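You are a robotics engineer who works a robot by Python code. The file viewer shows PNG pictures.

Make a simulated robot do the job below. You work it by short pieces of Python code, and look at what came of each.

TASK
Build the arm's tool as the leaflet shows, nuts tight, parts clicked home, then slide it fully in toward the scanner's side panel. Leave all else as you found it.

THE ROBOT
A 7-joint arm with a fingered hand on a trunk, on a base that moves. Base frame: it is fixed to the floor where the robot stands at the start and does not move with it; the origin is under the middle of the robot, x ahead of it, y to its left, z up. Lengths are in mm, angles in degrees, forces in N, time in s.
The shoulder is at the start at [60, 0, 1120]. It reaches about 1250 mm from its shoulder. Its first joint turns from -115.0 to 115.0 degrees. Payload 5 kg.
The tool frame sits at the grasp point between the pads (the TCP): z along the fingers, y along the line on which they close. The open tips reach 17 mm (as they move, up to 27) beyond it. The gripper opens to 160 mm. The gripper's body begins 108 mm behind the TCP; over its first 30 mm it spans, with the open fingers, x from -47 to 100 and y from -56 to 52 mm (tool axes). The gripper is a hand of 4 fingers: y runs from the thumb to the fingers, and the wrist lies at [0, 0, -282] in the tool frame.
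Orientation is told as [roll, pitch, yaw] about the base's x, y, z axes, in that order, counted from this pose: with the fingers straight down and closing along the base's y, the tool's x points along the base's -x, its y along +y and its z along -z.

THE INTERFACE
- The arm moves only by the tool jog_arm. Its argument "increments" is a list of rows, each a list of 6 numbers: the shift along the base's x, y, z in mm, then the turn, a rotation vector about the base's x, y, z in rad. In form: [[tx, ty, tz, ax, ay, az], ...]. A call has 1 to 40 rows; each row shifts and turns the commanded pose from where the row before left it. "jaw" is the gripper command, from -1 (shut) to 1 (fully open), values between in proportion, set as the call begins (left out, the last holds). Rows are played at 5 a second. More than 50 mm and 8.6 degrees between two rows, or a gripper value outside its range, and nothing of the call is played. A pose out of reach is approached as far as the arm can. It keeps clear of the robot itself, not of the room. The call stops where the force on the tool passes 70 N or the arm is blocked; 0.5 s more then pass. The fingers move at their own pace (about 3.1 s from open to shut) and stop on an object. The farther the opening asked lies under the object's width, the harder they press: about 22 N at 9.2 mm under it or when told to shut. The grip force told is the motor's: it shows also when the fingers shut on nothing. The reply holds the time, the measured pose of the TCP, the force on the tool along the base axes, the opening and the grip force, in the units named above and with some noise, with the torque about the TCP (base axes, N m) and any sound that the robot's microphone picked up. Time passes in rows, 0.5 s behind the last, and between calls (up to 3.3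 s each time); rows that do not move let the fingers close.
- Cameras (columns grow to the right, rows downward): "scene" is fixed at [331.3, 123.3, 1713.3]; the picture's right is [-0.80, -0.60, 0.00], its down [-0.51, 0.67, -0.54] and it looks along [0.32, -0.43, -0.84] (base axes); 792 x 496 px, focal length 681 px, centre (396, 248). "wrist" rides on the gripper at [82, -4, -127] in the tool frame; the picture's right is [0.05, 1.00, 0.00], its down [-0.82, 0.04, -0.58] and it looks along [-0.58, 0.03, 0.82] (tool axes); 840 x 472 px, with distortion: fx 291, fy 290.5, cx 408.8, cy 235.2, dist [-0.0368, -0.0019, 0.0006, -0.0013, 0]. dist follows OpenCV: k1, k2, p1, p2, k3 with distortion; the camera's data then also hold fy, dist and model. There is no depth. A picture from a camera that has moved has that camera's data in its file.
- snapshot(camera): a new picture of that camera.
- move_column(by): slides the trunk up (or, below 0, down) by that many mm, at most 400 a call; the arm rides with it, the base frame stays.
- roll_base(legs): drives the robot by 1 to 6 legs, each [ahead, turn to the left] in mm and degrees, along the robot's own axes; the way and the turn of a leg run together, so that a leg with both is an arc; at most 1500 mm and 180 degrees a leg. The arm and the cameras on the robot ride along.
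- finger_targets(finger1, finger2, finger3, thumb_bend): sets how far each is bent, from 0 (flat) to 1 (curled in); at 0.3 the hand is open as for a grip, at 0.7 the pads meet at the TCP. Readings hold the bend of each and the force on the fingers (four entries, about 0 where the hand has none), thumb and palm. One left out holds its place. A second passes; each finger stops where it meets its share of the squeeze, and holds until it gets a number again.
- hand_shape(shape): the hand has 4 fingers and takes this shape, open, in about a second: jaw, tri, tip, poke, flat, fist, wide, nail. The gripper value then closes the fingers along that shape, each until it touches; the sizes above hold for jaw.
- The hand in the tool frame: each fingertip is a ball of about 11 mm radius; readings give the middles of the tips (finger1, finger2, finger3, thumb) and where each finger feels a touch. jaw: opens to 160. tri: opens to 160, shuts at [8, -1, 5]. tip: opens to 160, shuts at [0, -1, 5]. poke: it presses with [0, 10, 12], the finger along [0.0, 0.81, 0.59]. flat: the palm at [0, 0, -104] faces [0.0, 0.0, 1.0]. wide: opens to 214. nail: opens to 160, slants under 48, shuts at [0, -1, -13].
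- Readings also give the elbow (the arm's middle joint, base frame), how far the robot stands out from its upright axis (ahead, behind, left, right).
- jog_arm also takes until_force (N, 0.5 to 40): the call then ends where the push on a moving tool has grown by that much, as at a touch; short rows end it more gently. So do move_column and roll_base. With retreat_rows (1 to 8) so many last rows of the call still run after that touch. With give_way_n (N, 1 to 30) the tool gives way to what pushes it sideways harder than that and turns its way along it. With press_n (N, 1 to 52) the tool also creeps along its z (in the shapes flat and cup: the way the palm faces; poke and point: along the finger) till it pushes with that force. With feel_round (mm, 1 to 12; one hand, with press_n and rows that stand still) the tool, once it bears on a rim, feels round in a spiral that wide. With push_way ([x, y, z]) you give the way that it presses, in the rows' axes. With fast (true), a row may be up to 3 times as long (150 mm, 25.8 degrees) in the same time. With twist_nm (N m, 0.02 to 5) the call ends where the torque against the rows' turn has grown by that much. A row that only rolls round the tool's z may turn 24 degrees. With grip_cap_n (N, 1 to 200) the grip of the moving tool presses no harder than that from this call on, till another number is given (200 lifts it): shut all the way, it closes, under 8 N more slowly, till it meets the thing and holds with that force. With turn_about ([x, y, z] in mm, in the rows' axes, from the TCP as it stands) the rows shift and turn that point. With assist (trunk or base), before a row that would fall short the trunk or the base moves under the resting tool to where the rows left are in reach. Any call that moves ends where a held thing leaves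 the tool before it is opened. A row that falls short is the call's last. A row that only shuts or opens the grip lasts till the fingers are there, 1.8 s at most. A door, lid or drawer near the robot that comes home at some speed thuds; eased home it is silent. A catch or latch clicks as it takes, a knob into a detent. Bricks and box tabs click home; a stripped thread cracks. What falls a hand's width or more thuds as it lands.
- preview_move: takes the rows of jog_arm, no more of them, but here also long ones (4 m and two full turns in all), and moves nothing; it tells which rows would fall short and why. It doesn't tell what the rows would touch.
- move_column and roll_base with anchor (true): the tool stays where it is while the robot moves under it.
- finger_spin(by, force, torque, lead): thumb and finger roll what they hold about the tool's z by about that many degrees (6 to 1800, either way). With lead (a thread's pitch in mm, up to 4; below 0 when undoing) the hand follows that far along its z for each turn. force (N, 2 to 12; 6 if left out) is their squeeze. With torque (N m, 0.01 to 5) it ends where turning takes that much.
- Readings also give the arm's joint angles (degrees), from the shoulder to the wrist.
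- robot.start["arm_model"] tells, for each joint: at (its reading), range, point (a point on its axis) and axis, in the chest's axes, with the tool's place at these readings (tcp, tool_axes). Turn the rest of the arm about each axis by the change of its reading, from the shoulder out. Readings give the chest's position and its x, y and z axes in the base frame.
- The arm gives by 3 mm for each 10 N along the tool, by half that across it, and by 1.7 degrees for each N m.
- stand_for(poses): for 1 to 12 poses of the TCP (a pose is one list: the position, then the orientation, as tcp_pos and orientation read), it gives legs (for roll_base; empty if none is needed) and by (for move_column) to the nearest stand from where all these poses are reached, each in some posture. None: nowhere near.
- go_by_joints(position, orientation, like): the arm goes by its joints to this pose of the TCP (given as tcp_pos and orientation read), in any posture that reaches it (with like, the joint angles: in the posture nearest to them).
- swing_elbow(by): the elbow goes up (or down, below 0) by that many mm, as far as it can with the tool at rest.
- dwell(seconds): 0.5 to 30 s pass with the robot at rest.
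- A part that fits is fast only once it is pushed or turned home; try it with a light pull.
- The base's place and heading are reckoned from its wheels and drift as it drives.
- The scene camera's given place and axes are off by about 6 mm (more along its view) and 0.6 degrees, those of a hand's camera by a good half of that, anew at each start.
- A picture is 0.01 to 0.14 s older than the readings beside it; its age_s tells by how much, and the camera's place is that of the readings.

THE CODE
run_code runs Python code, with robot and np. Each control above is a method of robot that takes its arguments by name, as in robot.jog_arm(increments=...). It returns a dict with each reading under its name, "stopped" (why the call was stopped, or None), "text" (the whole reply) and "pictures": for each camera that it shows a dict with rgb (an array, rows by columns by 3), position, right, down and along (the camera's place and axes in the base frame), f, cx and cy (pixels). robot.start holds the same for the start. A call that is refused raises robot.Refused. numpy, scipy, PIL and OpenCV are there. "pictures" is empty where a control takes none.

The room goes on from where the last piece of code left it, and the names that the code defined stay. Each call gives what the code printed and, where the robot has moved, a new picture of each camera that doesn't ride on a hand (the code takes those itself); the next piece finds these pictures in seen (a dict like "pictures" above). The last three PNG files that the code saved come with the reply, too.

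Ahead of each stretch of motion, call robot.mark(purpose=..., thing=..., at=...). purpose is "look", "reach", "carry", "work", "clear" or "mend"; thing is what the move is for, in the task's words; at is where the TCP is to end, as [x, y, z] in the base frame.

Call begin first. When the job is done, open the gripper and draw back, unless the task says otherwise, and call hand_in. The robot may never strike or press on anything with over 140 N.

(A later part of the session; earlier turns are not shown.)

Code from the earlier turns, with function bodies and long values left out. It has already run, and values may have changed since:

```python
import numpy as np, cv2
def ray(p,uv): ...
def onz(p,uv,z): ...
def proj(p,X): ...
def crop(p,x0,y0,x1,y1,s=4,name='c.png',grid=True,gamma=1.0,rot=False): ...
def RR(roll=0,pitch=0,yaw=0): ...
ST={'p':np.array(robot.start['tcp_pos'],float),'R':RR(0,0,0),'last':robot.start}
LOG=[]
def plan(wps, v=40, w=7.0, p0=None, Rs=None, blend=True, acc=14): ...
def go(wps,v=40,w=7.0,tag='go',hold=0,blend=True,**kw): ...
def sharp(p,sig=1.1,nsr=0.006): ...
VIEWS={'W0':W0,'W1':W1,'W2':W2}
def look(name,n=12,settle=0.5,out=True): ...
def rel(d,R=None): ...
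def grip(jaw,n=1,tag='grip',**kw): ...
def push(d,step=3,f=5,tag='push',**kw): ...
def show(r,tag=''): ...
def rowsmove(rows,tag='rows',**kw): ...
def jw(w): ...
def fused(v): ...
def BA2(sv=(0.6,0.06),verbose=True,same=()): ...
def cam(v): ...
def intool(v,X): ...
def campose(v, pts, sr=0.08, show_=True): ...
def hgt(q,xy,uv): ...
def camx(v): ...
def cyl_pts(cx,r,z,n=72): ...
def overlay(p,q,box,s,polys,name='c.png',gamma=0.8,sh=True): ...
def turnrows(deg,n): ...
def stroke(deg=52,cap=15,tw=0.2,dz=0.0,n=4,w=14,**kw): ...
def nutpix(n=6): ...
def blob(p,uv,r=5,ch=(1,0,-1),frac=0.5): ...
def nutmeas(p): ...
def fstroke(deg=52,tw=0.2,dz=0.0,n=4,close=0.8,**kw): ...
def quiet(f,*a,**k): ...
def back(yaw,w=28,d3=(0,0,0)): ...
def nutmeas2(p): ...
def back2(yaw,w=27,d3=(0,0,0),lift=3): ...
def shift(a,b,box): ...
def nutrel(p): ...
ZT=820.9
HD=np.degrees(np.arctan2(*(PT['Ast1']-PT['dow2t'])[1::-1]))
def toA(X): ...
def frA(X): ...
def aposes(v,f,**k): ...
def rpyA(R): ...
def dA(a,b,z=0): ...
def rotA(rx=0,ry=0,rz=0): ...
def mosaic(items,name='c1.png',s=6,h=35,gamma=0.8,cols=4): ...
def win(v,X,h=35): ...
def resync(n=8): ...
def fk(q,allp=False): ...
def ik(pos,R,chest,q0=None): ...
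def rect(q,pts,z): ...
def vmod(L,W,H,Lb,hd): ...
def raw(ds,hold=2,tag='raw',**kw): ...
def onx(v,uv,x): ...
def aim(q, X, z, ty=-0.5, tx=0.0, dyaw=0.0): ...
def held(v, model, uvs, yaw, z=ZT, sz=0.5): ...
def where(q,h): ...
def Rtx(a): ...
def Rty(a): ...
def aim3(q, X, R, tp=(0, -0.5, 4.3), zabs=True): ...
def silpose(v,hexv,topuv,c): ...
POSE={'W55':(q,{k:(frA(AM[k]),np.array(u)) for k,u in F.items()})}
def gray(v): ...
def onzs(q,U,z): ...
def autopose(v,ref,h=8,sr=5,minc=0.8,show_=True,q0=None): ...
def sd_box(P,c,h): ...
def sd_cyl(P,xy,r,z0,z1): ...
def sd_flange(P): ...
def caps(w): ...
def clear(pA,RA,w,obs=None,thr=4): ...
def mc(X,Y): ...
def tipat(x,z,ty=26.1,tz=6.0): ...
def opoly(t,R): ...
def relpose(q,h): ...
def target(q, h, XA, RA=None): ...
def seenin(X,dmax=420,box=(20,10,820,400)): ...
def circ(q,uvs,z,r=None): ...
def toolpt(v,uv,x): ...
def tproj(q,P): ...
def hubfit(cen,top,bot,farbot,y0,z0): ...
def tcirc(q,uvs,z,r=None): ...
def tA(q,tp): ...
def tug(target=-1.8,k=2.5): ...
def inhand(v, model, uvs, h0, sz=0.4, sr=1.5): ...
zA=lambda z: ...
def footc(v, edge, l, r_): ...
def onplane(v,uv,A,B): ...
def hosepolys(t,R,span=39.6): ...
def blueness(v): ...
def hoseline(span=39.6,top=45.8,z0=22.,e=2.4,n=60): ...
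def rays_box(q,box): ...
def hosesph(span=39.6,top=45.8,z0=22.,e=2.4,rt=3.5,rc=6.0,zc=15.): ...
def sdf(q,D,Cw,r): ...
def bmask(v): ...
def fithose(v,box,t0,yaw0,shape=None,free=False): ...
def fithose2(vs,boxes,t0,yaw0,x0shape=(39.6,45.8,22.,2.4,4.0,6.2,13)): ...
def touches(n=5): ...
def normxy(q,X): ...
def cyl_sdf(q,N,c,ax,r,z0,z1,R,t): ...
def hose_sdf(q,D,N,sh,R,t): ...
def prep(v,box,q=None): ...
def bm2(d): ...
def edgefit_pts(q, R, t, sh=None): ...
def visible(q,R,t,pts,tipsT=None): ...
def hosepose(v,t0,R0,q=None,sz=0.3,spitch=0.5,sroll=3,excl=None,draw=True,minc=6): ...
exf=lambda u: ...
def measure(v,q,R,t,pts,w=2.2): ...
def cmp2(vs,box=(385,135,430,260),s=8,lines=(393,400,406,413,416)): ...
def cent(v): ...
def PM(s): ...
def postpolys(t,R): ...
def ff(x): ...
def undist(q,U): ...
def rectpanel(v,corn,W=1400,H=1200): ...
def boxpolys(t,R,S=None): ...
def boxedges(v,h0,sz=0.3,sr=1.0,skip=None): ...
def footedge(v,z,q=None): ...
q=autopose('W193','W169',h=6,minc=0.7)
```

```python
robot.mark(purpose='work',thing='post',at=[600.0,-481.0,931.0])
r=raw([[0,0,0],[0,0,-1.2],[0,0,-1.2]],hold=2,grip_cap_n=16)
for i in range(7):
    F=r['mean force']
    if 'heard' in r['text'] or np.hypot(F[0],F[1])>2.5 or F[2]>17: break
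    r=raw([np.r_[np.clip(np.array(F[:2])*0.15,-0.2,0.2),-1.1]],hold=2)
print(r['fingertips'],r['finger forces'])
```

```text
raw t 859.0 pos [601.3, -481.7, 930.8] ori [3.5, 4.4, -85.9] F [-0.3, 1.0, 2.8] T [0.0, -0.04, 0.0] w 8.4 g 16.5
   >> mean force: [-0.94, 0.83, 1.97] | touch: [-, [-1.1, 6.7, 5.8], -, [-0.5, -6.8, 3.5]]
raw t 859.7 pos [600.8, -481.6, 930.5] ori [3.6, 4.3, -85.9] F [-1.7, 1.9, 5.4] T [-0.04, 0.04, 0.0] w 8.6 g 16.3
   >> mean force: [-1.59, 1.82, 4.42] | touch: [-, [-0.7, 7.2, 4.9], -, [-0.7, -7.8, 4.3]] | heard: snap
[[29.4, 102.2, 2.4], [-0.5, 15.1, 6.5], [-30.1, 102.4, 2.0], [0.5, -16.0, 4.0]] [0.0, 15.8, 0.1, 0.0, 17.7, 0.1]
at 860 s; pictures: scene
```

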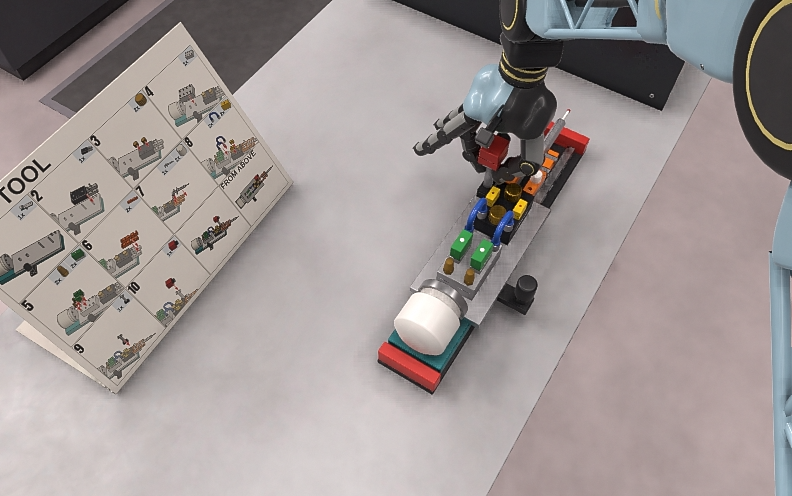

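```python
r=raw([[-0.3,0.35,0.9],[0,0,0.9]],hold=2)
for i in range(3):
    F=r['mean force']
    if 'heard' in r['text'] or F[2]<-1.9: break
    r=raw([np.r_[np.clip(np.array(F[:2])*0.15,-0.2,0.2),min(0.9,(F[2]+2.3)/2.8)]],hold=2)
```

```text
raw t 860.6 pos [600.8, -481.3, 930.9] ori [3.6, 4.2, -85.9] F [-0.6, -3.1, 0.9] T [-0.04, -0.02, -0.01] w 8.5 g 15.7
   >> mean force: [0.07, -1.36, 0.66] | touch: [-, [-0.6, 7.0, 5.2], -, [0.1, -7.2, 4.3]]
raw t 861.3 pos [600.9, -481.4, 931.0] ori [3.6, 4.4, -85.8] F [0.5, -1.1, -0.3] T [-0.01, 0.02, -0.02] w 8.3 g 16.0
   >> mean force: [-0.06, -0.93, -0.11] | touch: [-, [-1.3, 7.1, 6.3], -, [-1.5, -6.3, 4.4]]
raw t 862.5 pos [600.9, -481.5, 931.3] ori [3.6, 4.4, -85.8] F [-0.4, 0.3, -2.9] T [-0.01, 0.02, -0.02] w 8.2 g 15.5
   >> mean force: [-0.56, 0.01, 0.3] | touch: [-, [-1.1, 7.6, 6.2], -, [-0.6, -7.1, 3.9]]
raw t 863.2 pos [600.8, -480.9, 932.6] ori [3.6, 4.4, -85.8] F [-1.6, 0.9, -4.9] T [0.04, -0.01, 0.02] w 8.5 g 15.9
   >> mean force: [-0.61, 0.36, -4.72] | touch: [-, [-0.8, 6.9, 6.1], -, [-1.1, -7.4, 5.4]]
at 863 s; pictures: scene
```

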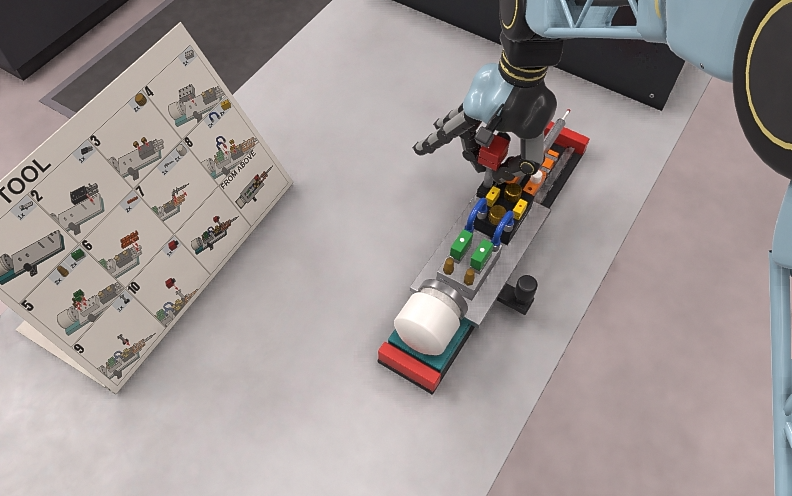

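```python
robot.mark(purpose='clear',thing='post',at=[600.5,-481.5,1020.0])
r=raw([[0,0,-1.0],[0,0,0]],hold=0,jaw=jw(24))
r=raw([[0,0,3],[0,0,4],[0,0,3.5]],hold=0)
print(r['finger forces'])
if 'heard' not in r['text'] and max(r['finger forces'])<0.6:
    r=raw([[0,0,0.5],[0,0,1.0]],hold=0,jaw=jw(46))
    print(r['fingertips'],r['finger forces'])
    r=go([rel([0,0,45]),rel([-3,0,76])],v=25,hold=1)
look('W194')
```

```text
raw t 864.8 pos [600.9, -481.1, 932.6] ori [3.6, 4.3, -85.8] F [0.1, 1.0, 0.6] T [0.0, 0.0, -0.02] w 25.7 g 0.1
raw t 865.9 pos [601.8, -481.4, 941.9] ori [3.6, 4.3, -86.0] F [-0.6, 0.3, -1.0] T [0.0, 0.0, -0.01] w 25.9 g 0.0
[0.1, 0.0, 0.0, 0.0, 0.0, 0.0]
raw t 867.1 pos [600.3, -481.2, 945.1] ori [3.6, 4.3, -86.0] F [-0.2, 0.4, 0.1] T [0.0, 0.02, 0.02] w 46.4 g 0.0
[[30.3, 124.8, -14.7], [0.0, 32.7, 6.3], [-29.8, 125.1, -15.1], [-0.4, -34.7, 3.7]] [0.1, 0.0, 0.1, 0.0, 0.0, 0.1]
go t 868.4 pos [598.3, -480.0, 1019.8] ori [3.6, 4.3, -86.0] F [-0.4, -0.1, 0.6] T [0.03, 0.01, 0.02] w 46.4 g 0.1
   err [ 0.8  -0.49 -1.88] q [44.9, 35.9, 4.2, 84.8, 3.6, 59.9, -47.4]
W194 tcp [598.2, -479.9, 1019.9] [3.6, 4.3, -86.0] camtcp [ 599.19 -481.24 1021.23] [  3.78   4.39 -85.87] w 46.4 F [0.2, -0.4, -0.3]
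at 869 s; pictures: scene, w.png
```

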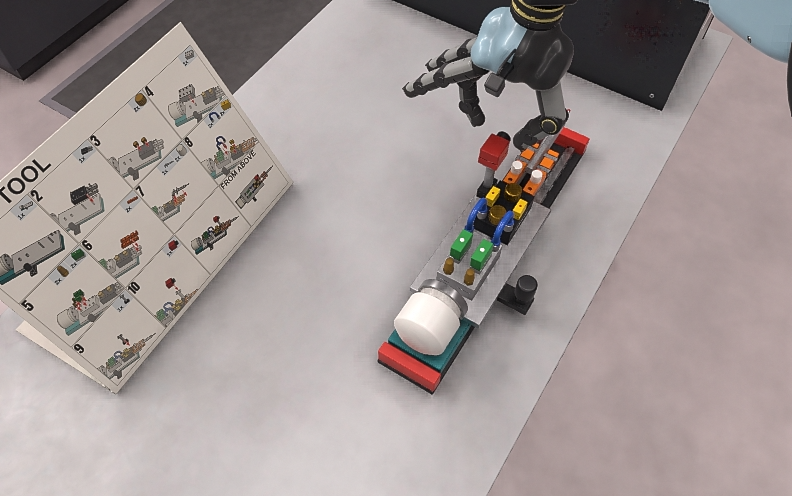

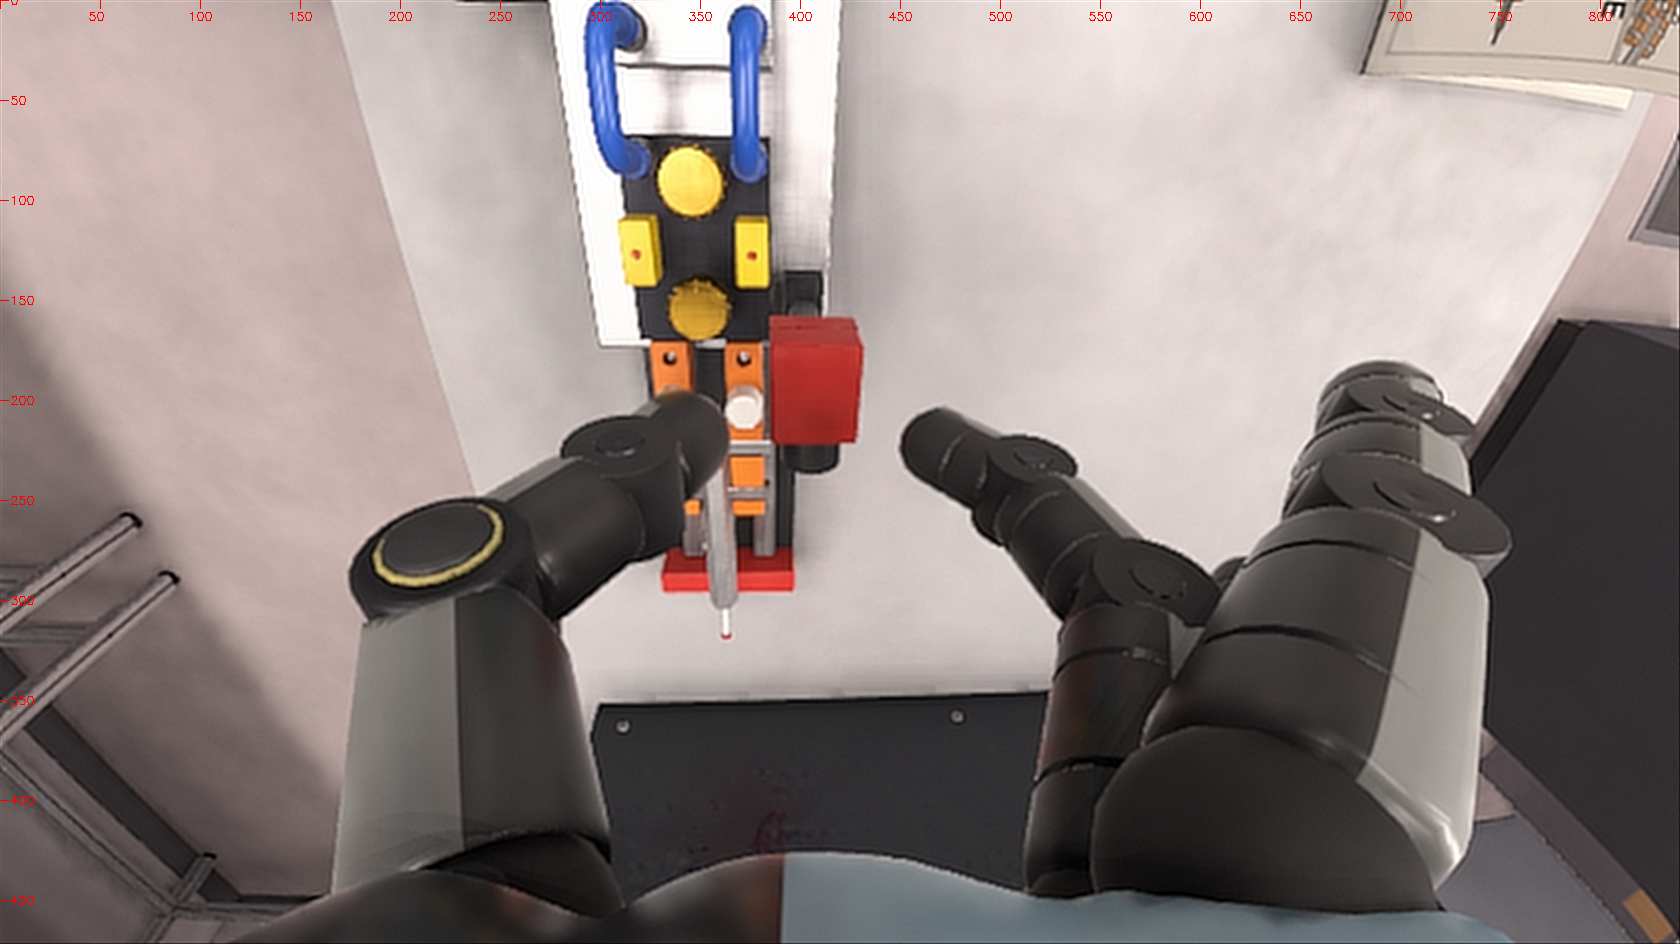

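```python
print([(v,VIEWS[v]['read'].get('heard')) for v in VIEWS if isinstance(VIEWS[v],dict) and 'read' in VIEWS[v] and VIEWS[v]['read'].get('heard')])
for i,l in enumerate(LOG):
    r_=l[1]
    if 130<=i<=160 or 212<=i<=256: print(i,l[0],r_['clock'],r_['tcp_pos'],r_.get('mean force',r_['force']),r_['gripper_width'],r_['grip_force'],r_.get('shape'),r_.get('heard',''))
q=autopose('W194','W169',h=6,minc=0.7)
for n_,u,z in [('stop rear bottom',(390,274),ZT),('stop top rear',(396,286.5),None),('panel bottom',(400,348.5),ZT),('panel bottom L',(305,352),ZT)]:
    if z: print(n_,toA(onz(q,u,z)))
```

```text
[('W43', 'snap'), ('W61', 'snap'), ('W101', 'snap'), ('W110', 'snap'), ('W118', 'snap'), ('W126', 'snap'), ('W128', 'snap'), ('W141', 'snap')]
130 back 344.4 [555.8, -477.1, 921.6] [0.1, -0.1, -0.8] 26.4 0.1 tip 
131 turn 346.1 [555.3, -476.0, 920.4] [-2.9, 1.1, 0.4] 17.9 14.4 tip 
132 back 348.4 [557.8, -476.7, 920.6] [-0.2, 0.0, 1.3] 26.0 0.0 tip 
133 turn 350.1 [555.7, -476.3, 920.3] [0.3, 1.5, 0.2] 19.1 16.2 tip 
134 back 352.4 [555.9, -476.5, 920.4] [-0.5, -0.3, -0.2] 27.9 0.1 tip 
135 turn 354.9 [555.8, -476.3, 920.3] [-2.1, 1.1, -0.1] 18.8 19.8 tip 
136 back 357.0 [554.8, -475.7, 921.2] [-0.6, -2.2, 0.7] 27.6 0.0 tip 
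137 t1 358.9 [553.3, -474.9, 921.2] [-6.8, 0.5, 0.2] 19.9 22.3 tip 
138 t2 359.9 [551.6, -476.2, 920.3] [-10.4, 1.8, 0.6] 19.4 21.7 tip 
139 open 362.6 [548.5, -477.7, 920.0] [-0.83, -1.7, 0.39] 27.1 0.0 tip 
140 go 364.3 [555.9, -439.3, 990.9] [0.0, 0.2, 0.9] 27.3 0.1 tip 
141 shape 365.2 [555.7, -439.3, 991.0] [0.0, 0.3, 0.0] 159.2 0.0 jaw 
142 go 369.9 [584.3, 246.0, 904.3] [-1.1, -0.3, -0.5] 85.2 0.1 jaw 
143 go 371.8 [591.3, 246.0, 848.7] [-0.5, -0.3, 0.3] 85.2 0.0 jaw 
144 grip 373.7 [592.8, 246.8, 848.9] [0.11, 0.0, -0.07] 53.7 21.5 jaw 
145 go 379.2 [548.7, -341.1, 929.4] [-0.1, 0.9, -3.9] 52.5 22.0 jaw 
146 go 380.5 [549.2, -342.2, 917.8] [0.1, 0.7, -3.6] 52.5 22.3 jaw 
147 push 383.2 [548.8, -342.1, 899.4] [1.3, -0.2, -1.6] 52.7 22.0 jaw 
148 press 385.8 [548.1, -342.1, 900.0] [0.18, -1.63, 16.38] 53.2 21.7 jaw 
149 pull 387.5 [548.4, -340.7, 900.6] [1.51, -2.46, -2.28] 52.8 21.7 jaw 
150 pull 388.8 [547.9, -341.8, 903.4] [1.91, -2.44, -4.35] 52.8 21.8 jaw 
151 press 391.7 [549.0, -341.4, 895.9] [0.57, -0.88, 24.48] 53.6 21.8 jaw 
152 open 392.8 [548.2, -340.9, 895.1] [-0.2, 0.9, 0.6] 65.6 0.1 jaw 
153 go 393.9 [548.5, -341.8, 931.4] [0.3, -1.3, -0.2] 67.1 0.1 jaw 
154 go 395.4 [521.2, -351.8, 931.6] [-0.2, -0.2, 0.1] 25.8 0.1 jaw 
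155 push 398.3 [525.0, -353.2, 921.0] [0.4, -1.2, 9.3] 23.9 0.0 jaw 
156 go 399.7 [524.1, -343.1, 987.9] [-0.4, 0.0, 0.3] 24.7 0.1 jaw 
157 shape 400.6 [524.2, -343.1, 987.6] [0.4, -0.4, 0.7] 160.1 0.0 tip 
158 go 403.1 [471.3, -80.7, 913.5] [0.3, 0.9, -0.2] 38.2 0.1 tip 
159 roll 406.2 [469.9, -83.3, 915.7] [-0.3, -0.9, 0.3] 33.8 0.0 tip 
160 go 407.7 [469.2, -77.8, 849.6] [-0.4, -0.9, 0.3] 27.2 0.0 tip 
212 go 505.0 [553.2, -72.4, 843.5] [0.3, 0.5, 0.1] 145.1 0.1 jaw 
213 grip 512.1 [553.3, -73.0, 846.7] [-0.02, 0.15, 1.33] 7.8 22.0 jaw 
214 open 515.3 [554.0, -71.7, 849.2] [-0.06, -0.23, 1.39] 33.7 0.1 jaw 
215 go 517.0 [556.3, -45.1, 854.4] [0.4, 0.1, 0.4] 33.2 0.1 jaw 
216 go 517.8 [556.0, -44.4, 851.4] [-0.26, -1.77, 7.56] 33.7 0.0 jaw 
217 go 519.3 [554.8, -60.6, 844.1] [0.2, 0.1, -0.7] 32.9 0.1 jaw 
218 go 520.7 [555.2, -65.5, 841.9] [-0.39, 1.28, 4.76] 32.9 0.0 jaw 
219 grip 521.6 [555.1, -67.8, 841.3] [0.6, 0.6, 2.9] 16.4 0.1 jaw 
220 grip 523.5 [554.7, -68.0, 840.8] [0.16, 0.41, 1.57] 11.4 21.4 jaw 
221 go 528.3 [543.4, -538.0, 949.0] [0.2, 0.0, -0.2] 11.6 22.3 jaw 
222 go 529.8 [545.3, -539.9, 933.8] [-0.1, 0.7, -0.6] 11.6 21.7 jaw 
223 raw 531.0 [544.7, -537.5, 929.8] [-0.1, 0.4, -0.2] 11.6 21.6 jaw 
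224 raw 532.2 [547.0, -538.0, 929.0] [-0.5, -1.0, -0.4] 11.6 22.3 jaw 
225 push 535.4 [545.2, -537.5, 906.4] [1.0, -0.5, 0.2] 11.6 21.8 jaw 
226 raw 536.7 [547.1, -537.9, 906.6] [0.66, 0.57, 3.68] 11.7 22.1 jaw 
227 raw 537.6 [546.8, -538.7, 904.5] [-0.32, 0.62, 10.94] 11.7 22.3 jaw 
228 raw 538.7 [546.8, -538.7, 904.0] [-0.04, 0.96, 16.93] 11.7 22.0 jaw 
229 raw 539.4 [546.6, -538.5, 905.0] [1.5, -1.4, 2.3] 11.4 22.3 jaw 
230 grip 540.8 [545.9, -537.8, 905.3] [0.06, -0.67, 1.72] 22.6 0.0 jaw 
231 go 541.6 [543.5, -537.3, 932.2] [-0.4, 0.3, 0.1] 22.6 0.0 jaw 
232 go 545.7 [766.8, -278.7, 879.7] [-0.9, 0.2, -0.6] 39.3 0.2 jaw 
233 go 547.7 [768.5, -275.6, 841.8] [0.42, 0.19, 3.13] 31.6 0.0 jaw 
234 grip 549.3 [768.5, -276.3, 840.9] [-0.05, 0.45, 2.63] 13.6 22.0 jaw 
235 go 553.6 [577.4, -534.2, 947.9] [0.3, -0.1, 0.2] 13.5 22.0 jaw 
236 go 555.2 [577.7, -534.6, 929.5] [0.0, -0.3, 0.3] 13.5 22.1 jaw 
237 push 558.0 [577.3, -533.2, 916.1] [1.3, -0.3, 0.6] 13.6 21.9 jaw 
238 raw 559.4 [577.1, -533.1, 915.8] [1.8, -1.27, 4.53] 13.6 22.2 jaw 
239  559.8 [577.1, -533.1, 916.0] [1.8, -1.9, 0.9] 13.6 22.0 jaw 
240 raw 560.7 [577.5, -533.1, 920.5] [0.25, -0.39, 0.26] 16.7 0.0 jaw 
241 go 562.1 [584.5, -533.7, 956.6] [0.4, 0.1, -0.6] 19.5 0.1 jaw 
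242  563.0 [584.8, -533.7, 956.5] [0.3, 0.4, -0.1] 159.7 0.0 nail 
243 go 567.0 [804.6, -457.6, 869.9] [0.35, -0.47, -0.76] 28.0 0.1 nail 
244 go 568.8 [805.8, -455.8, 825.1] [0.2, 0.4, 0.0] 28.0 0.0 nail 
245  570.1 [806.2, -456.4, 819.4] [0.21, -0.04, -0.02] 28.0 0.0 nail 
246  570.8 [806.1, -456.8, 818.2] [0.13, -0.13, 1.28] 28.4 0.1 nail 
247  572.9 [805.7, -455.4, 819.7] [-0.95, 0.61, 3.08] 8.4 5.1 nail 
248 raw 575.2 [805.8, -458.0, 837.9] [-0.02, 0.08, -0.64] 2.3 14.3 nail 
249 go 580.2 [570.2, -599.9, 922.5] [-0.6, -0.1, -1.0] 2.3 13.5 nail 
250 go 582.4 [570.5, -604.0, 905.7] [-0.1, -0.3, -1.0] 2.3 14.5 nail 
251 push 583.8 [570.3, -604.0, 903.7] [-0.4, 1.0, 0.5] 2.3 14.3 nail 
252 push 585.7 [571.0, -602.8, 896.6] [-0.3, 0.6, 1.4] 2.1 14.0 nail 
253 raw 587.2 [569.8, -604.5, 895.0] [-0.29, 3.61, 2.88] 2.6 14.1 nail snap
254 raw 587.6 [569.9, -604.4, 895.1] [-0.5, 1.6, 0.7] 2.6 14.0 nail 
255 grip 589.5 [569.9, -604.9, 894.5] [-0.01, 0.18, 0.53] 32.7 0.0 nail 
256 go 590.6 [570.9, -602.4, 933.8] [-0.3, 0.1, 0.3] 32.4 0.1 nail 
 matched ['ledR', 'ledL', 'sRfr', 'sRfl', 'sRrl', 'bRR', 'sLfl', 'sLfr', 'pinR', 'pinL']
 campose W194 [ 0.16 -0.32  1.31  0.    0.01  0.07] T [ 598.88 -480.8  1021.52] res [0.2 0.2 0.4 0.2 0.3 1.4 0.9 0.1 0.1 0.1]
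stop rear bottom [226.57  35.17 -52.05]
panel bottom [396.27  53.92 -52.05]
panel bottom L [ 399.9  -112.1   -52.05]
at 869 s; pictures: none, as the robot has not moved
```

```python
for v in ['W38','W39','W40','W41','W42','W43','W44','W45','W55','W56','W57','W58','W59','W60','W61','W62','W63','W100','W101','W102','W110','W118','W126','W128','W141']:
    if v in VIEWS and 'read' in VIEWS[v]:
        d=VIEWS[v]['read'];print(v,d['clock'],d['tcp_pos'],d['force'],d['gripper_width'],d.get('shape'),d.get('heard'))
```

```text
W38 403.6 [471.3, -80.8, 913.9] [0.8, -0.4, -0.4] 34.7 tip None
W39 406.2 [469.9, -83.3, 915.7] [-0.3, -0.9, 0.3] 33.8 tip None
W40 409.7 [469.0, -77.8, 849.6] [0.2, 0.2, -0.3] 13.0 tip None
W41 413.4 [532.0, -351.0, 953.2] [0.0, 0.0, -0.8] 13.0 tip None
W42 416.4 [529.2, -348.9, 936.2] [1.1, -1.9, 1.1] 13.0 tip None
W43 419.3 [531.6, -349.7, 932.3] [0.8, 0.4, 9.0] 13.3 tip snap
W44 423.9 [530.9, -349.6, 978.0] [-0.2, 0.8, -0.4] 26.5 tip None
W45 427.7 [539.5, 114.8, 893.1] [0.0, 0.1, -0.6] 50.8 tip None
W55 459.5 [526.6, -317.2, 954.7] [0.3, -0.8, -0.7] 9.3 tip None
W56 460.8 [524.4, -316.1, 936.2] [-1.1, 0.4, 0.1] 9.3 tip None
W57 462.3 [525.3, -315.3, 931.4] [-0.1, 0.5, 8.3] 9.4 tip None
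W58 464.2 [524.5, -315.3, 930.3] [-3.6, 3.7, 26.5] 10.9 tip None
W59 465.8 [524.3, -316.4, 931.7] [-0.1, 0.1, 1.4] 9.4 tip None
W60 467.9 [525.9, -317.1, 925.2] [0.3, -0.9, -0.2] 9.2 tip None
W61 469.6 [526.0, -317.8, 921.1] [-3.7, -0.6, 13.6] 10.6 tip snap
W62 473.7 [525.6, -317.3, 983.1] [0.2, -0.6, 0.7] 21.2 tip None
W63 478.4 [456.2, 291.8, 885.5] [0.3, -0.2, -0.4] 25.7 tip None
W100 586.2 [571.0, -602.7, 896.6] [0.2, 0.9, 1.3] 2.1 nail None
W101 587.2 [569.8, -604.5, 895.0] [-0.5, 3.3, 2.6] 2.6 nail snap
W102 595.8 [777.5, -26.9, 859.4] [0.1, -0.2, -0.2] 27.0 nail None
W110 611.9 [578.9, -522.6, 898.6] [0.8, 3.5, 8.9] 11.5 nail snap
W118 638.8 [547.9, -526.3, 900.3] [0.9, 0.0, 11.3] 10.6 nail snap
W126 664.0 [576.7, -451.8, 920.4] [0.0, 0.3, 9.6] 7.9 tip snap
W128 668.9 [577.3, -451.8, 922.6] [0.7, -1.7, 9.2] 8.1 tip snap
W141 699.1 [532.0, -456.1, 921.0] [-1.2, 0.2, 8.6] 9.2 tip snap
at 869 s; pictures: none, as the robot has not moved
```

```python
f=mosaic([('W194',frA([228,0,25])),('W156',frA([228,0,25])),('W110',frA([228,0,25])),('W194',frA([230,0,-35])),('W110',frA([230,0,-35])),('W164',frA([230,0,-35]))],s=5,h=58,cols=3,gamma=0.8)
S=seen['scene'];crop(S,480,0,740,220,5,'c2.png')
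print(seenin(frA([55,-45,-25]),420))
```

```text
0 W194 (np.int64(304), np.int64(258), np.int64(420), np.int64(374))
1 W156 (np.int64(318), np.int64(310), np.int64(434), np.int64(426))
2 W110 (np.int64(427), np.int64(308), np.int64(543), np.int64(424))
3 W194 (np.int64(307), np.int64(227), np.int64(423), np.int64(343))
4 W110 (np.int64(413), np.int64(252), np.int64(529), np.int64(368))
5 W164 (np.int64(302), np.int64(238), np.int64(418), np.int64(354))
[('W1', 324, 77, 264), ('W6', 353, 204, 284), ('W7', 346, 239, 233), ('W8', 346, 239, 233), ('W9', 346, 241, 232), ('W10', 372, 223, 319), ('W13', 490, 204, 282), ('W14', 498, 224, 255), ('W15', 486, 53, 213), ('W16', 499, 223, 254), ('W17', 527, 84, 217), ('W18', 460, 251, 263), ('W19', 527, 183, 240), ('W20', 517, 199, 241), ('W21', 478, 243, 260), ('W22', 479, 243, 260), ('W25', 411, 207, 275), ('W26', 410, 229, 247), ('W27', 461, 198, 311), ('W30', 356, 310, 331), ('W31', 352, 329, 311), ('W32', 353, 329, 311), ('W33', 353, 329, 312), ('W34', 353, 326, 313), ('W35', 351, 332, 309), ('W36', 383, 303, 322), ('W37', 376, 310, 314), ('W41', 374, 288, 336), ('W42', 378, 301, 327), ('W43', 375, 303, 323), ('W44', 380, 274, 355), ('W47', 567, 224, 317), ('W48', 574, 236, 309), ('W49', 576, 234, 307), ('W50', 578, 238, 302), ('W51', 555, 211, 339), ('W55', 370, 308, 362), ('W56', 370, 321, 351), ('W57', 370, 325, 349), ('W58', 370, 326, 349), ('W59', 370, 325, 349), ('W60', 369, 329, 344), ('W61', 369, 331, 341), ('W62', 370, 291, 381), ('W66', 419, 306, 375), ('W67', 420, 323, 363), ('W68', 421, 326, 355), ('W69', 422, 331, 353), ('W70', 434, 315, 369), ('W71', 430, 289, 400), ('W80', 360, 117, 234), ('W81', 359, 119, 219), ('W82', 358, 124, 216), ('W83', 355, 122, 214), ('W84', 355, 133, 193), ('W85', 353, 132, 191), ('W89',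 315, 117, 237), ('W90', 309, 123, 220), ('W91', 306, 130, 208), ('W92', 306, 131, 207), ('W93', 307, 129, 212), ('W98', 318, 12, 206), ('W105', 322, 190, 241), ('W106', 319, 203, 222), ('W107', 317, 202, 221), ('W108', 316, 204, 218), ('W109', 314, 207, 215), ('W110', 313, 208, 213), ('W114', 381, 105, 208), ('W115', 384, 113, 187), ('W116', 384, 117, 187), ('W117', 383, 118, 182), ('W118', 384, 120, 179), ('W122', 489, 84, 245), ('W123', 497, 92, 226), ('W124', 499, 92, 225), ('W125', 501, 91, 221), ('W126', 503, 94, 217), ('W127', 499, 90, 224), ('W128', 504, 93, 219), ('W132', 368, 211, 268), ('W133', 368, 222, 250), ('W134', 368, 224, 250), ('W135', 367, 224, 247), ('W136', 368, 225, 247), ('W137', 368, 225, 249), ('W138', 369, 226, 247), ('W139', 368, 226, 248), ('W140', 368, 224, 249), ('W141', 368, 229, 242), ('W147', 372, 238, 322), ('W148', 371, 249, 305), ('W149', 371, 248, 306), ('W150', 372, 251, 300), ('W151', 373, 254, 300), ('W152', 372, 257, 296), ('W156', 328, 240, 321), ('W157', 327, 250, 312), ('W158', 327, 254, 306), ('W159', 327, 255, 304), ('W160', 326, 259, 299), ('W164', 296, 168, 279), ('W165', 294, 176, 266), ('W166', 291, 180, 260), ('W167', 291, 182, 257), ('W168', 289, 184, 252), ('W169', 303, 167, 302), ('W173', 307, 165, 310), ('W174', 303, 172, 295), ('W175', 302, 174, 295), ('W176', 302, 175, 294), ('W177', 302, 175, 294), ('W178', 302, 169, 295), ('W179', 301, 172, 292), ('W180', 301, 173, 289), ('W181', 301, 174, 284), ('W182', 300, 175, 284), ('W183', 301, 175, 287), ('W184', 303, 173, 291), ('W185', 301, 174, 284), ('W186', 300, 175, 282), ('W187', 304, 171, 293), ('W188', 304, 172, 292), ('W189', 302, 173, 289), ('W190', 300, 174, 282), ('W191', 291, 192, 256), ('W192', 289, 194, 249), ('W193', 289, 194, 250), ('W194', 315, 164, 329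)]
at 869 s; pictures: c1.png, c2.png
```

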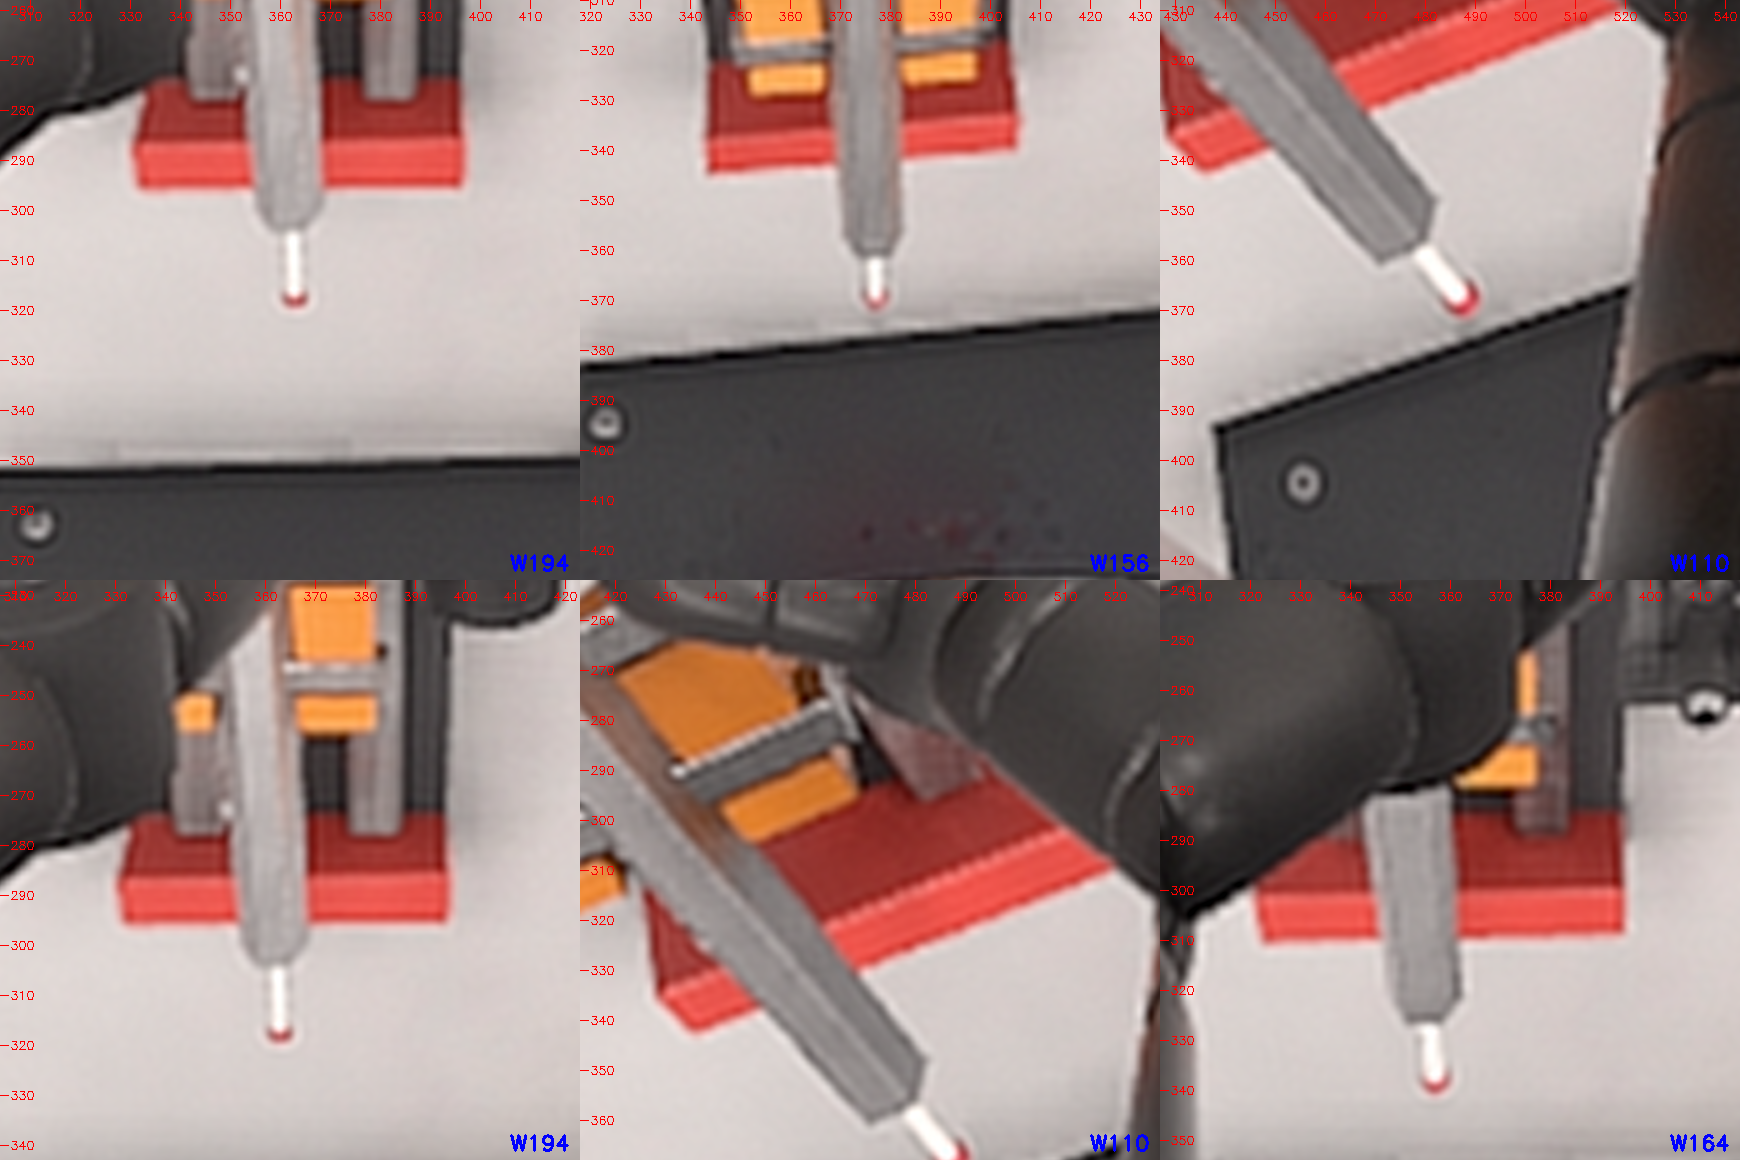

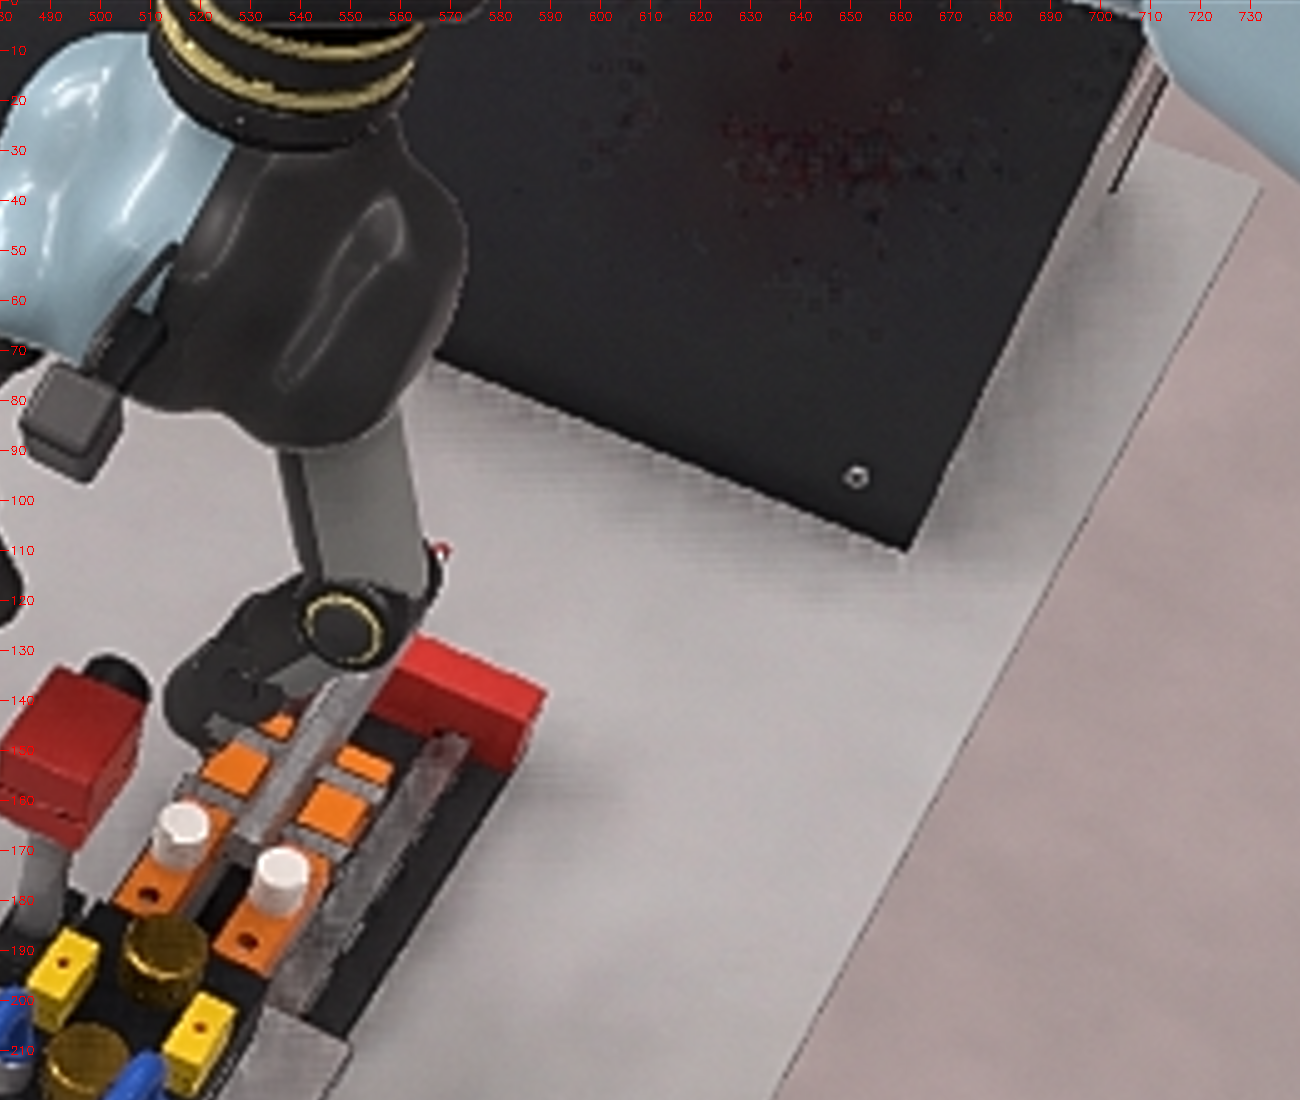

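```python
def trin(obs):
    A_=np.zeros((3,3));b_=np.zeros(3)
    for v,u in obs:
        o,d=ray(cam(v),u);M_=np.eye(3)-np.outer(d,d);A_+=M_;b_+=M_@o
    X=np.linalg.solve(A_,b_);return toA(X),[np.round(np.linalg.norm(proj(cam(v),X)[0]-u),1) for v,u in obs]
print('tip',trin([('W194',f(294,294)),('W156',f(875,294)),('W110',f(1461,295)),('W164',f(1435,1077))]))
print('screw',trin([('W194',f(37,524)),('W156',f(606,421)),('W110',f(1303,481))]))
print('stop top rear L',trin([('W194',f(133,145)),('W156',f(706,143)),('W110',f(1169,133)),('W164',f(1257,895))]))
print('stop top front L',trin([('W194',f(138,188)),('W156',f(708,175)),('W110',f(1207,172)),('W164',f(1263,942))]))
crop(sharp(VIEWS['W147']),265,45,365,135,9,'c.png',gamma=0.7)
qq=POSE['W147'][0] if False else cam('W147')
vs=seenin(frA([-99,-86,10]),330);print(vs)
```

```text
tip (array([229.66,   0.9 ,  25.76]), [np.float64(0.4), np.float64(0.2), np.float64(0.3), np.float64(0.7)])
screw (array([394.39, -95.57, -28.53]), [np.float64(0.3), np.float64(0.3), np.float64(0.4)])
stop top rear L (array([218.55, -43.72, -17.31]), [np.float64(0.3), np.float64(0.5), np.float64(0.6), np.float64(0.4)])
stop top front L (array([235.79, -44.53, -18.46]), [np.float64(0.6), np.float64(0.5), np.float64(0.6), np.float64(0.8)])
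[('W1', 552, 20, 236), ('W10', 275, 73, 249), ('W13', 319, 253, 273), ('W14', 309, 280, 250), ('W15', 511, 279, 251), ('W16', 309, 281, 250), ('W17', 469, 297, 255), ('W18', 259, 239, 234), ('W19', 367, 305, 258), ('W20', 330, 287, 245), ('W21', 283, 273, 248), ('W22', 279, 261, 241), ('W25', 212, 178, 268), ('W26', 184, 202, 245), ('W27', 300, 220, 299), ('W30', 276, 198, 217), ('W31', 257, 218, 193), ('W32', 258, 218, 193), ('W33', 258, 218, 193), ('W34', 260, 215, 196), ('W35', 253, 222, 191), ('W36', 317, 186, 205), ('W37', 303, 192, 195), ('W41', 309, 171, 226), ('W42', 307, 185, 213), ('W43', 302, 187, 209), ('W44', 321, 162, 249), ('W47', 405, 274, 271), ('W48', 407, 288, 263), ('W49', 407, 287, 260), ('W50', 406, 292, 256), ('W51', 406, 257, 293), ('W55', 310, 215, 239), ('W56', 307, 229, 224), ('W57', 305, 234, 221), ('W58', 306, 235, 220), ('W59', 306, 233, 221), ('W60', 302, 237, 215), ('W61', 301, 240, 212), ('W62', 317, 197, 263), ('W66', 315, 250, 270), ('W67', 309, 271, 255), ('W68', 306, 274, 247), ('W69', 305, 280, 244), ('W70', 332, 261, 257), ('W71', 340, 233, 293), ('W105', 48, 35, 246), ('W122', 508, 271, 293), ('W123', 515, 287, 282), ('W124', 517, 288, 281), ('W125', 519, 291, 278), ('W126', 521, 295, 275), ('W127', 517, 288, 280), ('W128', 521, 294, 276), ('W147', 306, 90, 232), ('W148', 298, 94, 214), ('W149', 298, 93, 215), ('W150', 297, 92, 209), ('W151', 298, 97, 207), ('W152', 294, 98, 202), ('W156', 234, 87, 240), ('W157', 226, 96, 228), ('W158', 222, 98, 221), ('W159', 221, 97, 218), ('W160', 216, 99, 213)]
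at 869 s; pictures: c.png
```

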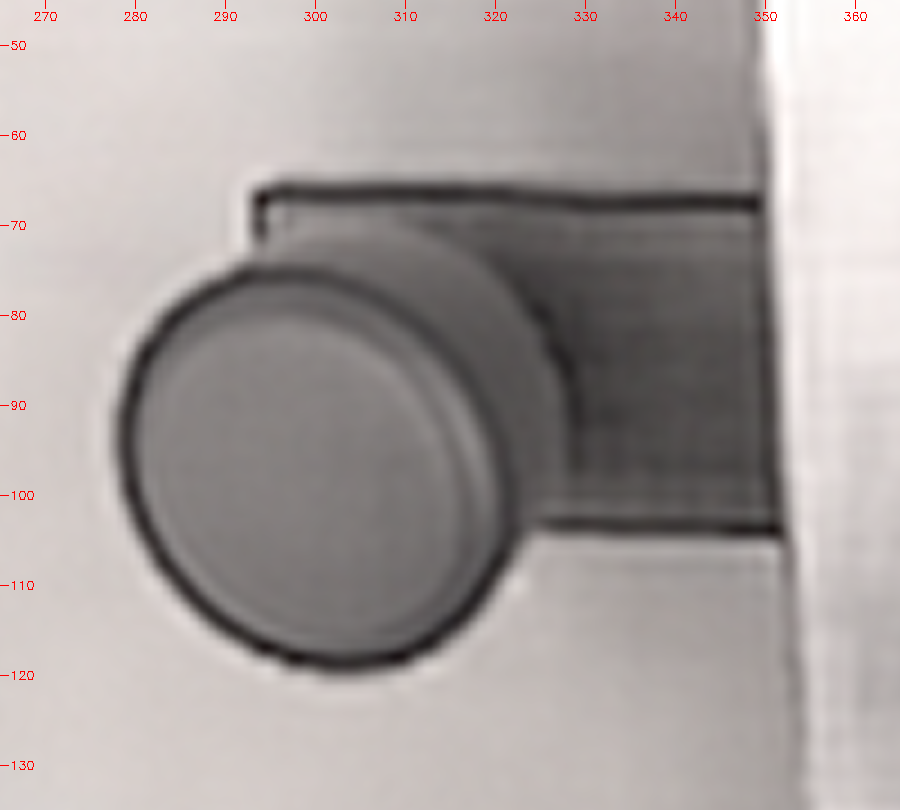

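```python
f=mosaic([(v,frA([-99,-84,5])) for v in ['W15','W17','W126','W31','W19','W69']],s=6,h=48,cols=3,gamma=0.6)
for v in ['W15','W17','W126','W31','W19','W69']: print(v,toA(cam(v)['position']))
```

```text
0 W15 (np.int64(459), np.int64(227), np.int64(555), np.int64(323))
1 W17 (np.int64(419), np.int64(244), np.int64(515), np.int64(340))
2 W126 (np.int64(469), np.int64(244), np.int64(565), np.int64(340))
3 W31 (np.int64(216), np.int64(166), np.int64(312), np.int64(262))
4 W19 (np.int64(319), np.int64(251), np.int64(415), np.int64(347))
5 W69 (np.int64(261), np.int64(227), np.int64(357), np.int64(323))
W15 [ 61.15   0.99 183.3 ]
W17 [ 54.31  27.75 180.36]
W126 [ 85.42  36.36 174.19]
W31 [-196.55    0.37  153.02]
W19 [ 10.71  77.59 176.96]
W69 [-219.3    42.82  179.89]
at 869 s; pictures: c1.png
```

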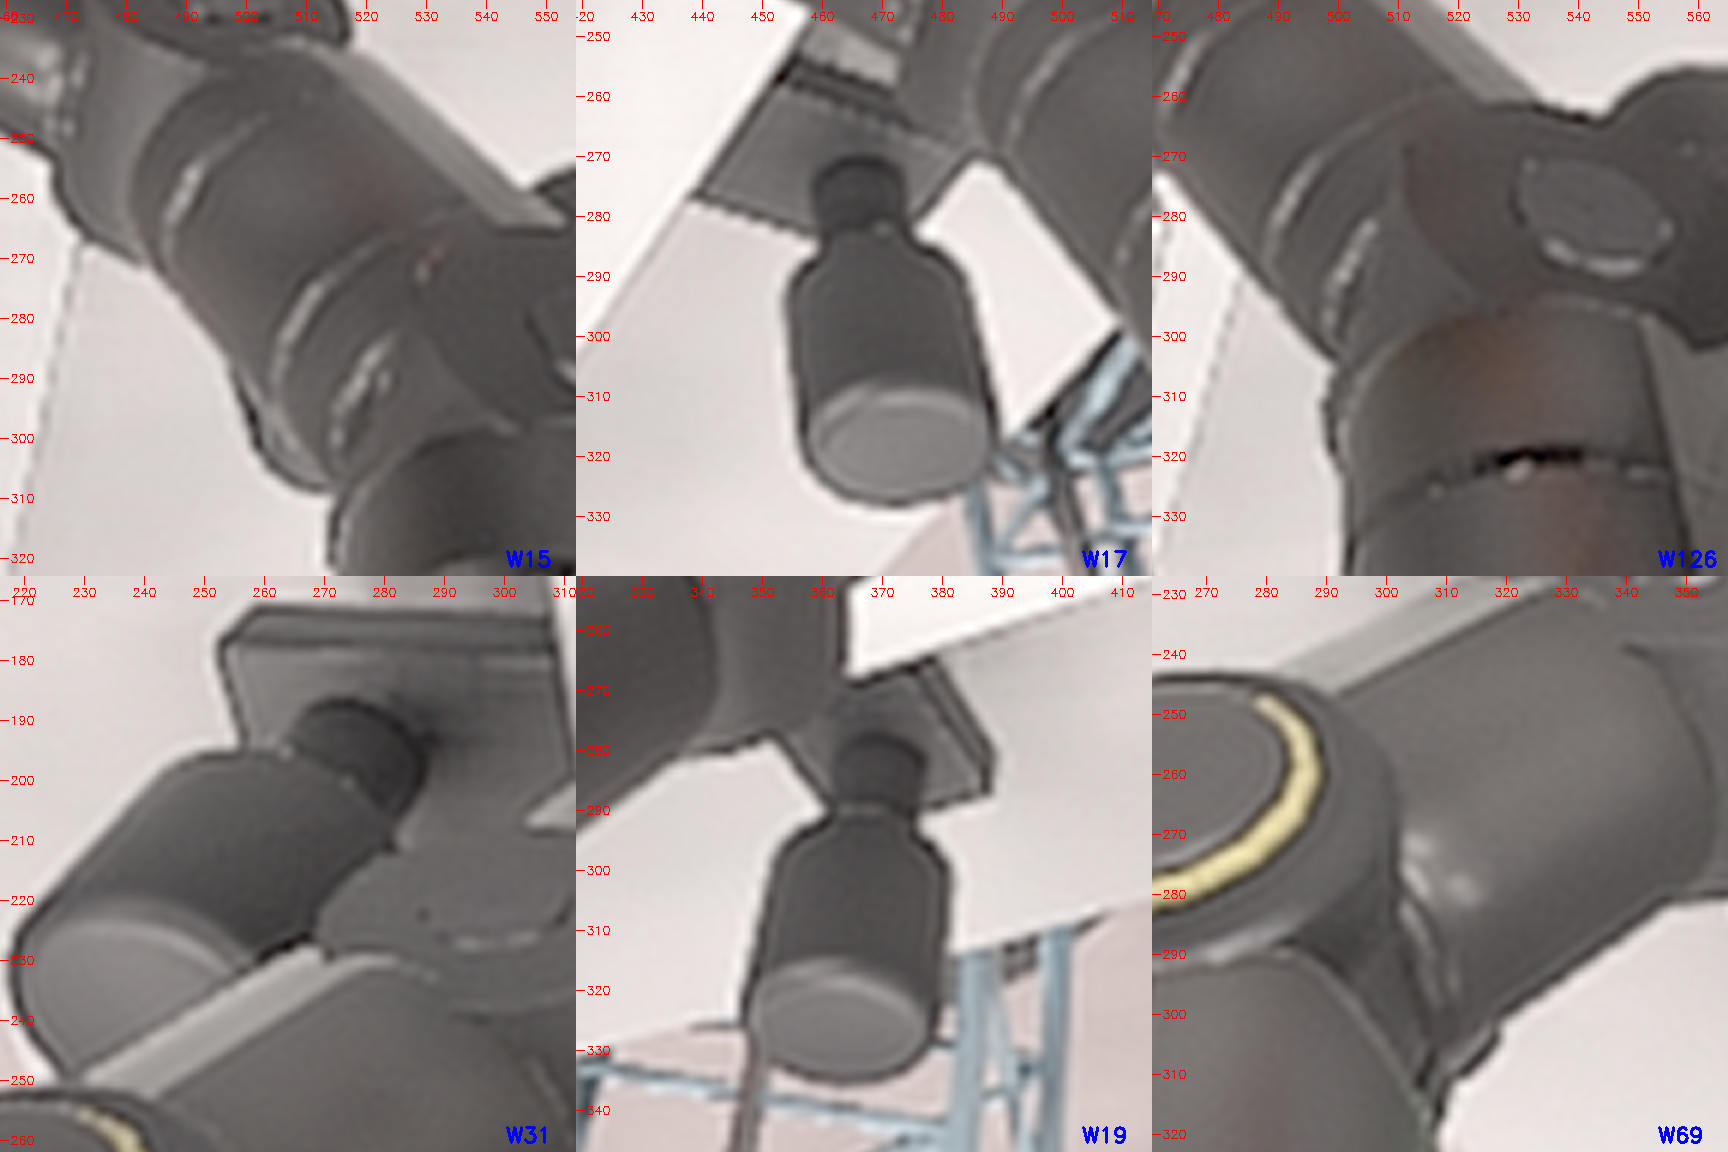

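```python
KN,res=trin([('W17',f(899,446)),('W19',f(842,1021)),('W147',(299.0,97.3))]);print(KN,res,frA(KN))
R17=RR(5,0,HD+90);pk=frA([KN[0],KN[1],KN[2]-13])-R17@np.array([0,-0.5,5.0]);print(pk)
p0=ST['p'].copy()
wps=[(np.array([540,-450,1025.]),RR(4,3,-62)),(np.array([470,-375,1000.]),RR(5,0.5,-8)),(pk+[2,0,48],R17)]
rows,_,_=plan(wps+[(pk,R17),(pk+dA(165,0),R17)],v=45)
print(len(rows));r=robot.preview_move(increments=rows[:40]);print(r['text'])
```

```text
[-98.99 -85.68  31.6 ] [np.float64(0.4), np.float64(0.9), np.float64(1.2)] [ 461.48 -360.76  904.55]
[ 461.48 -360.7   896.57]
20
every row is in reach
fingertips at the last pose, as now bent (base frame): [[435.0, -407.0, 922.0], [472.0, -494.0, 893.0], [495.0, -402.0, 922.0], [477.0, -562.0, 889.0]]
at 869 s; pictures: scene
```

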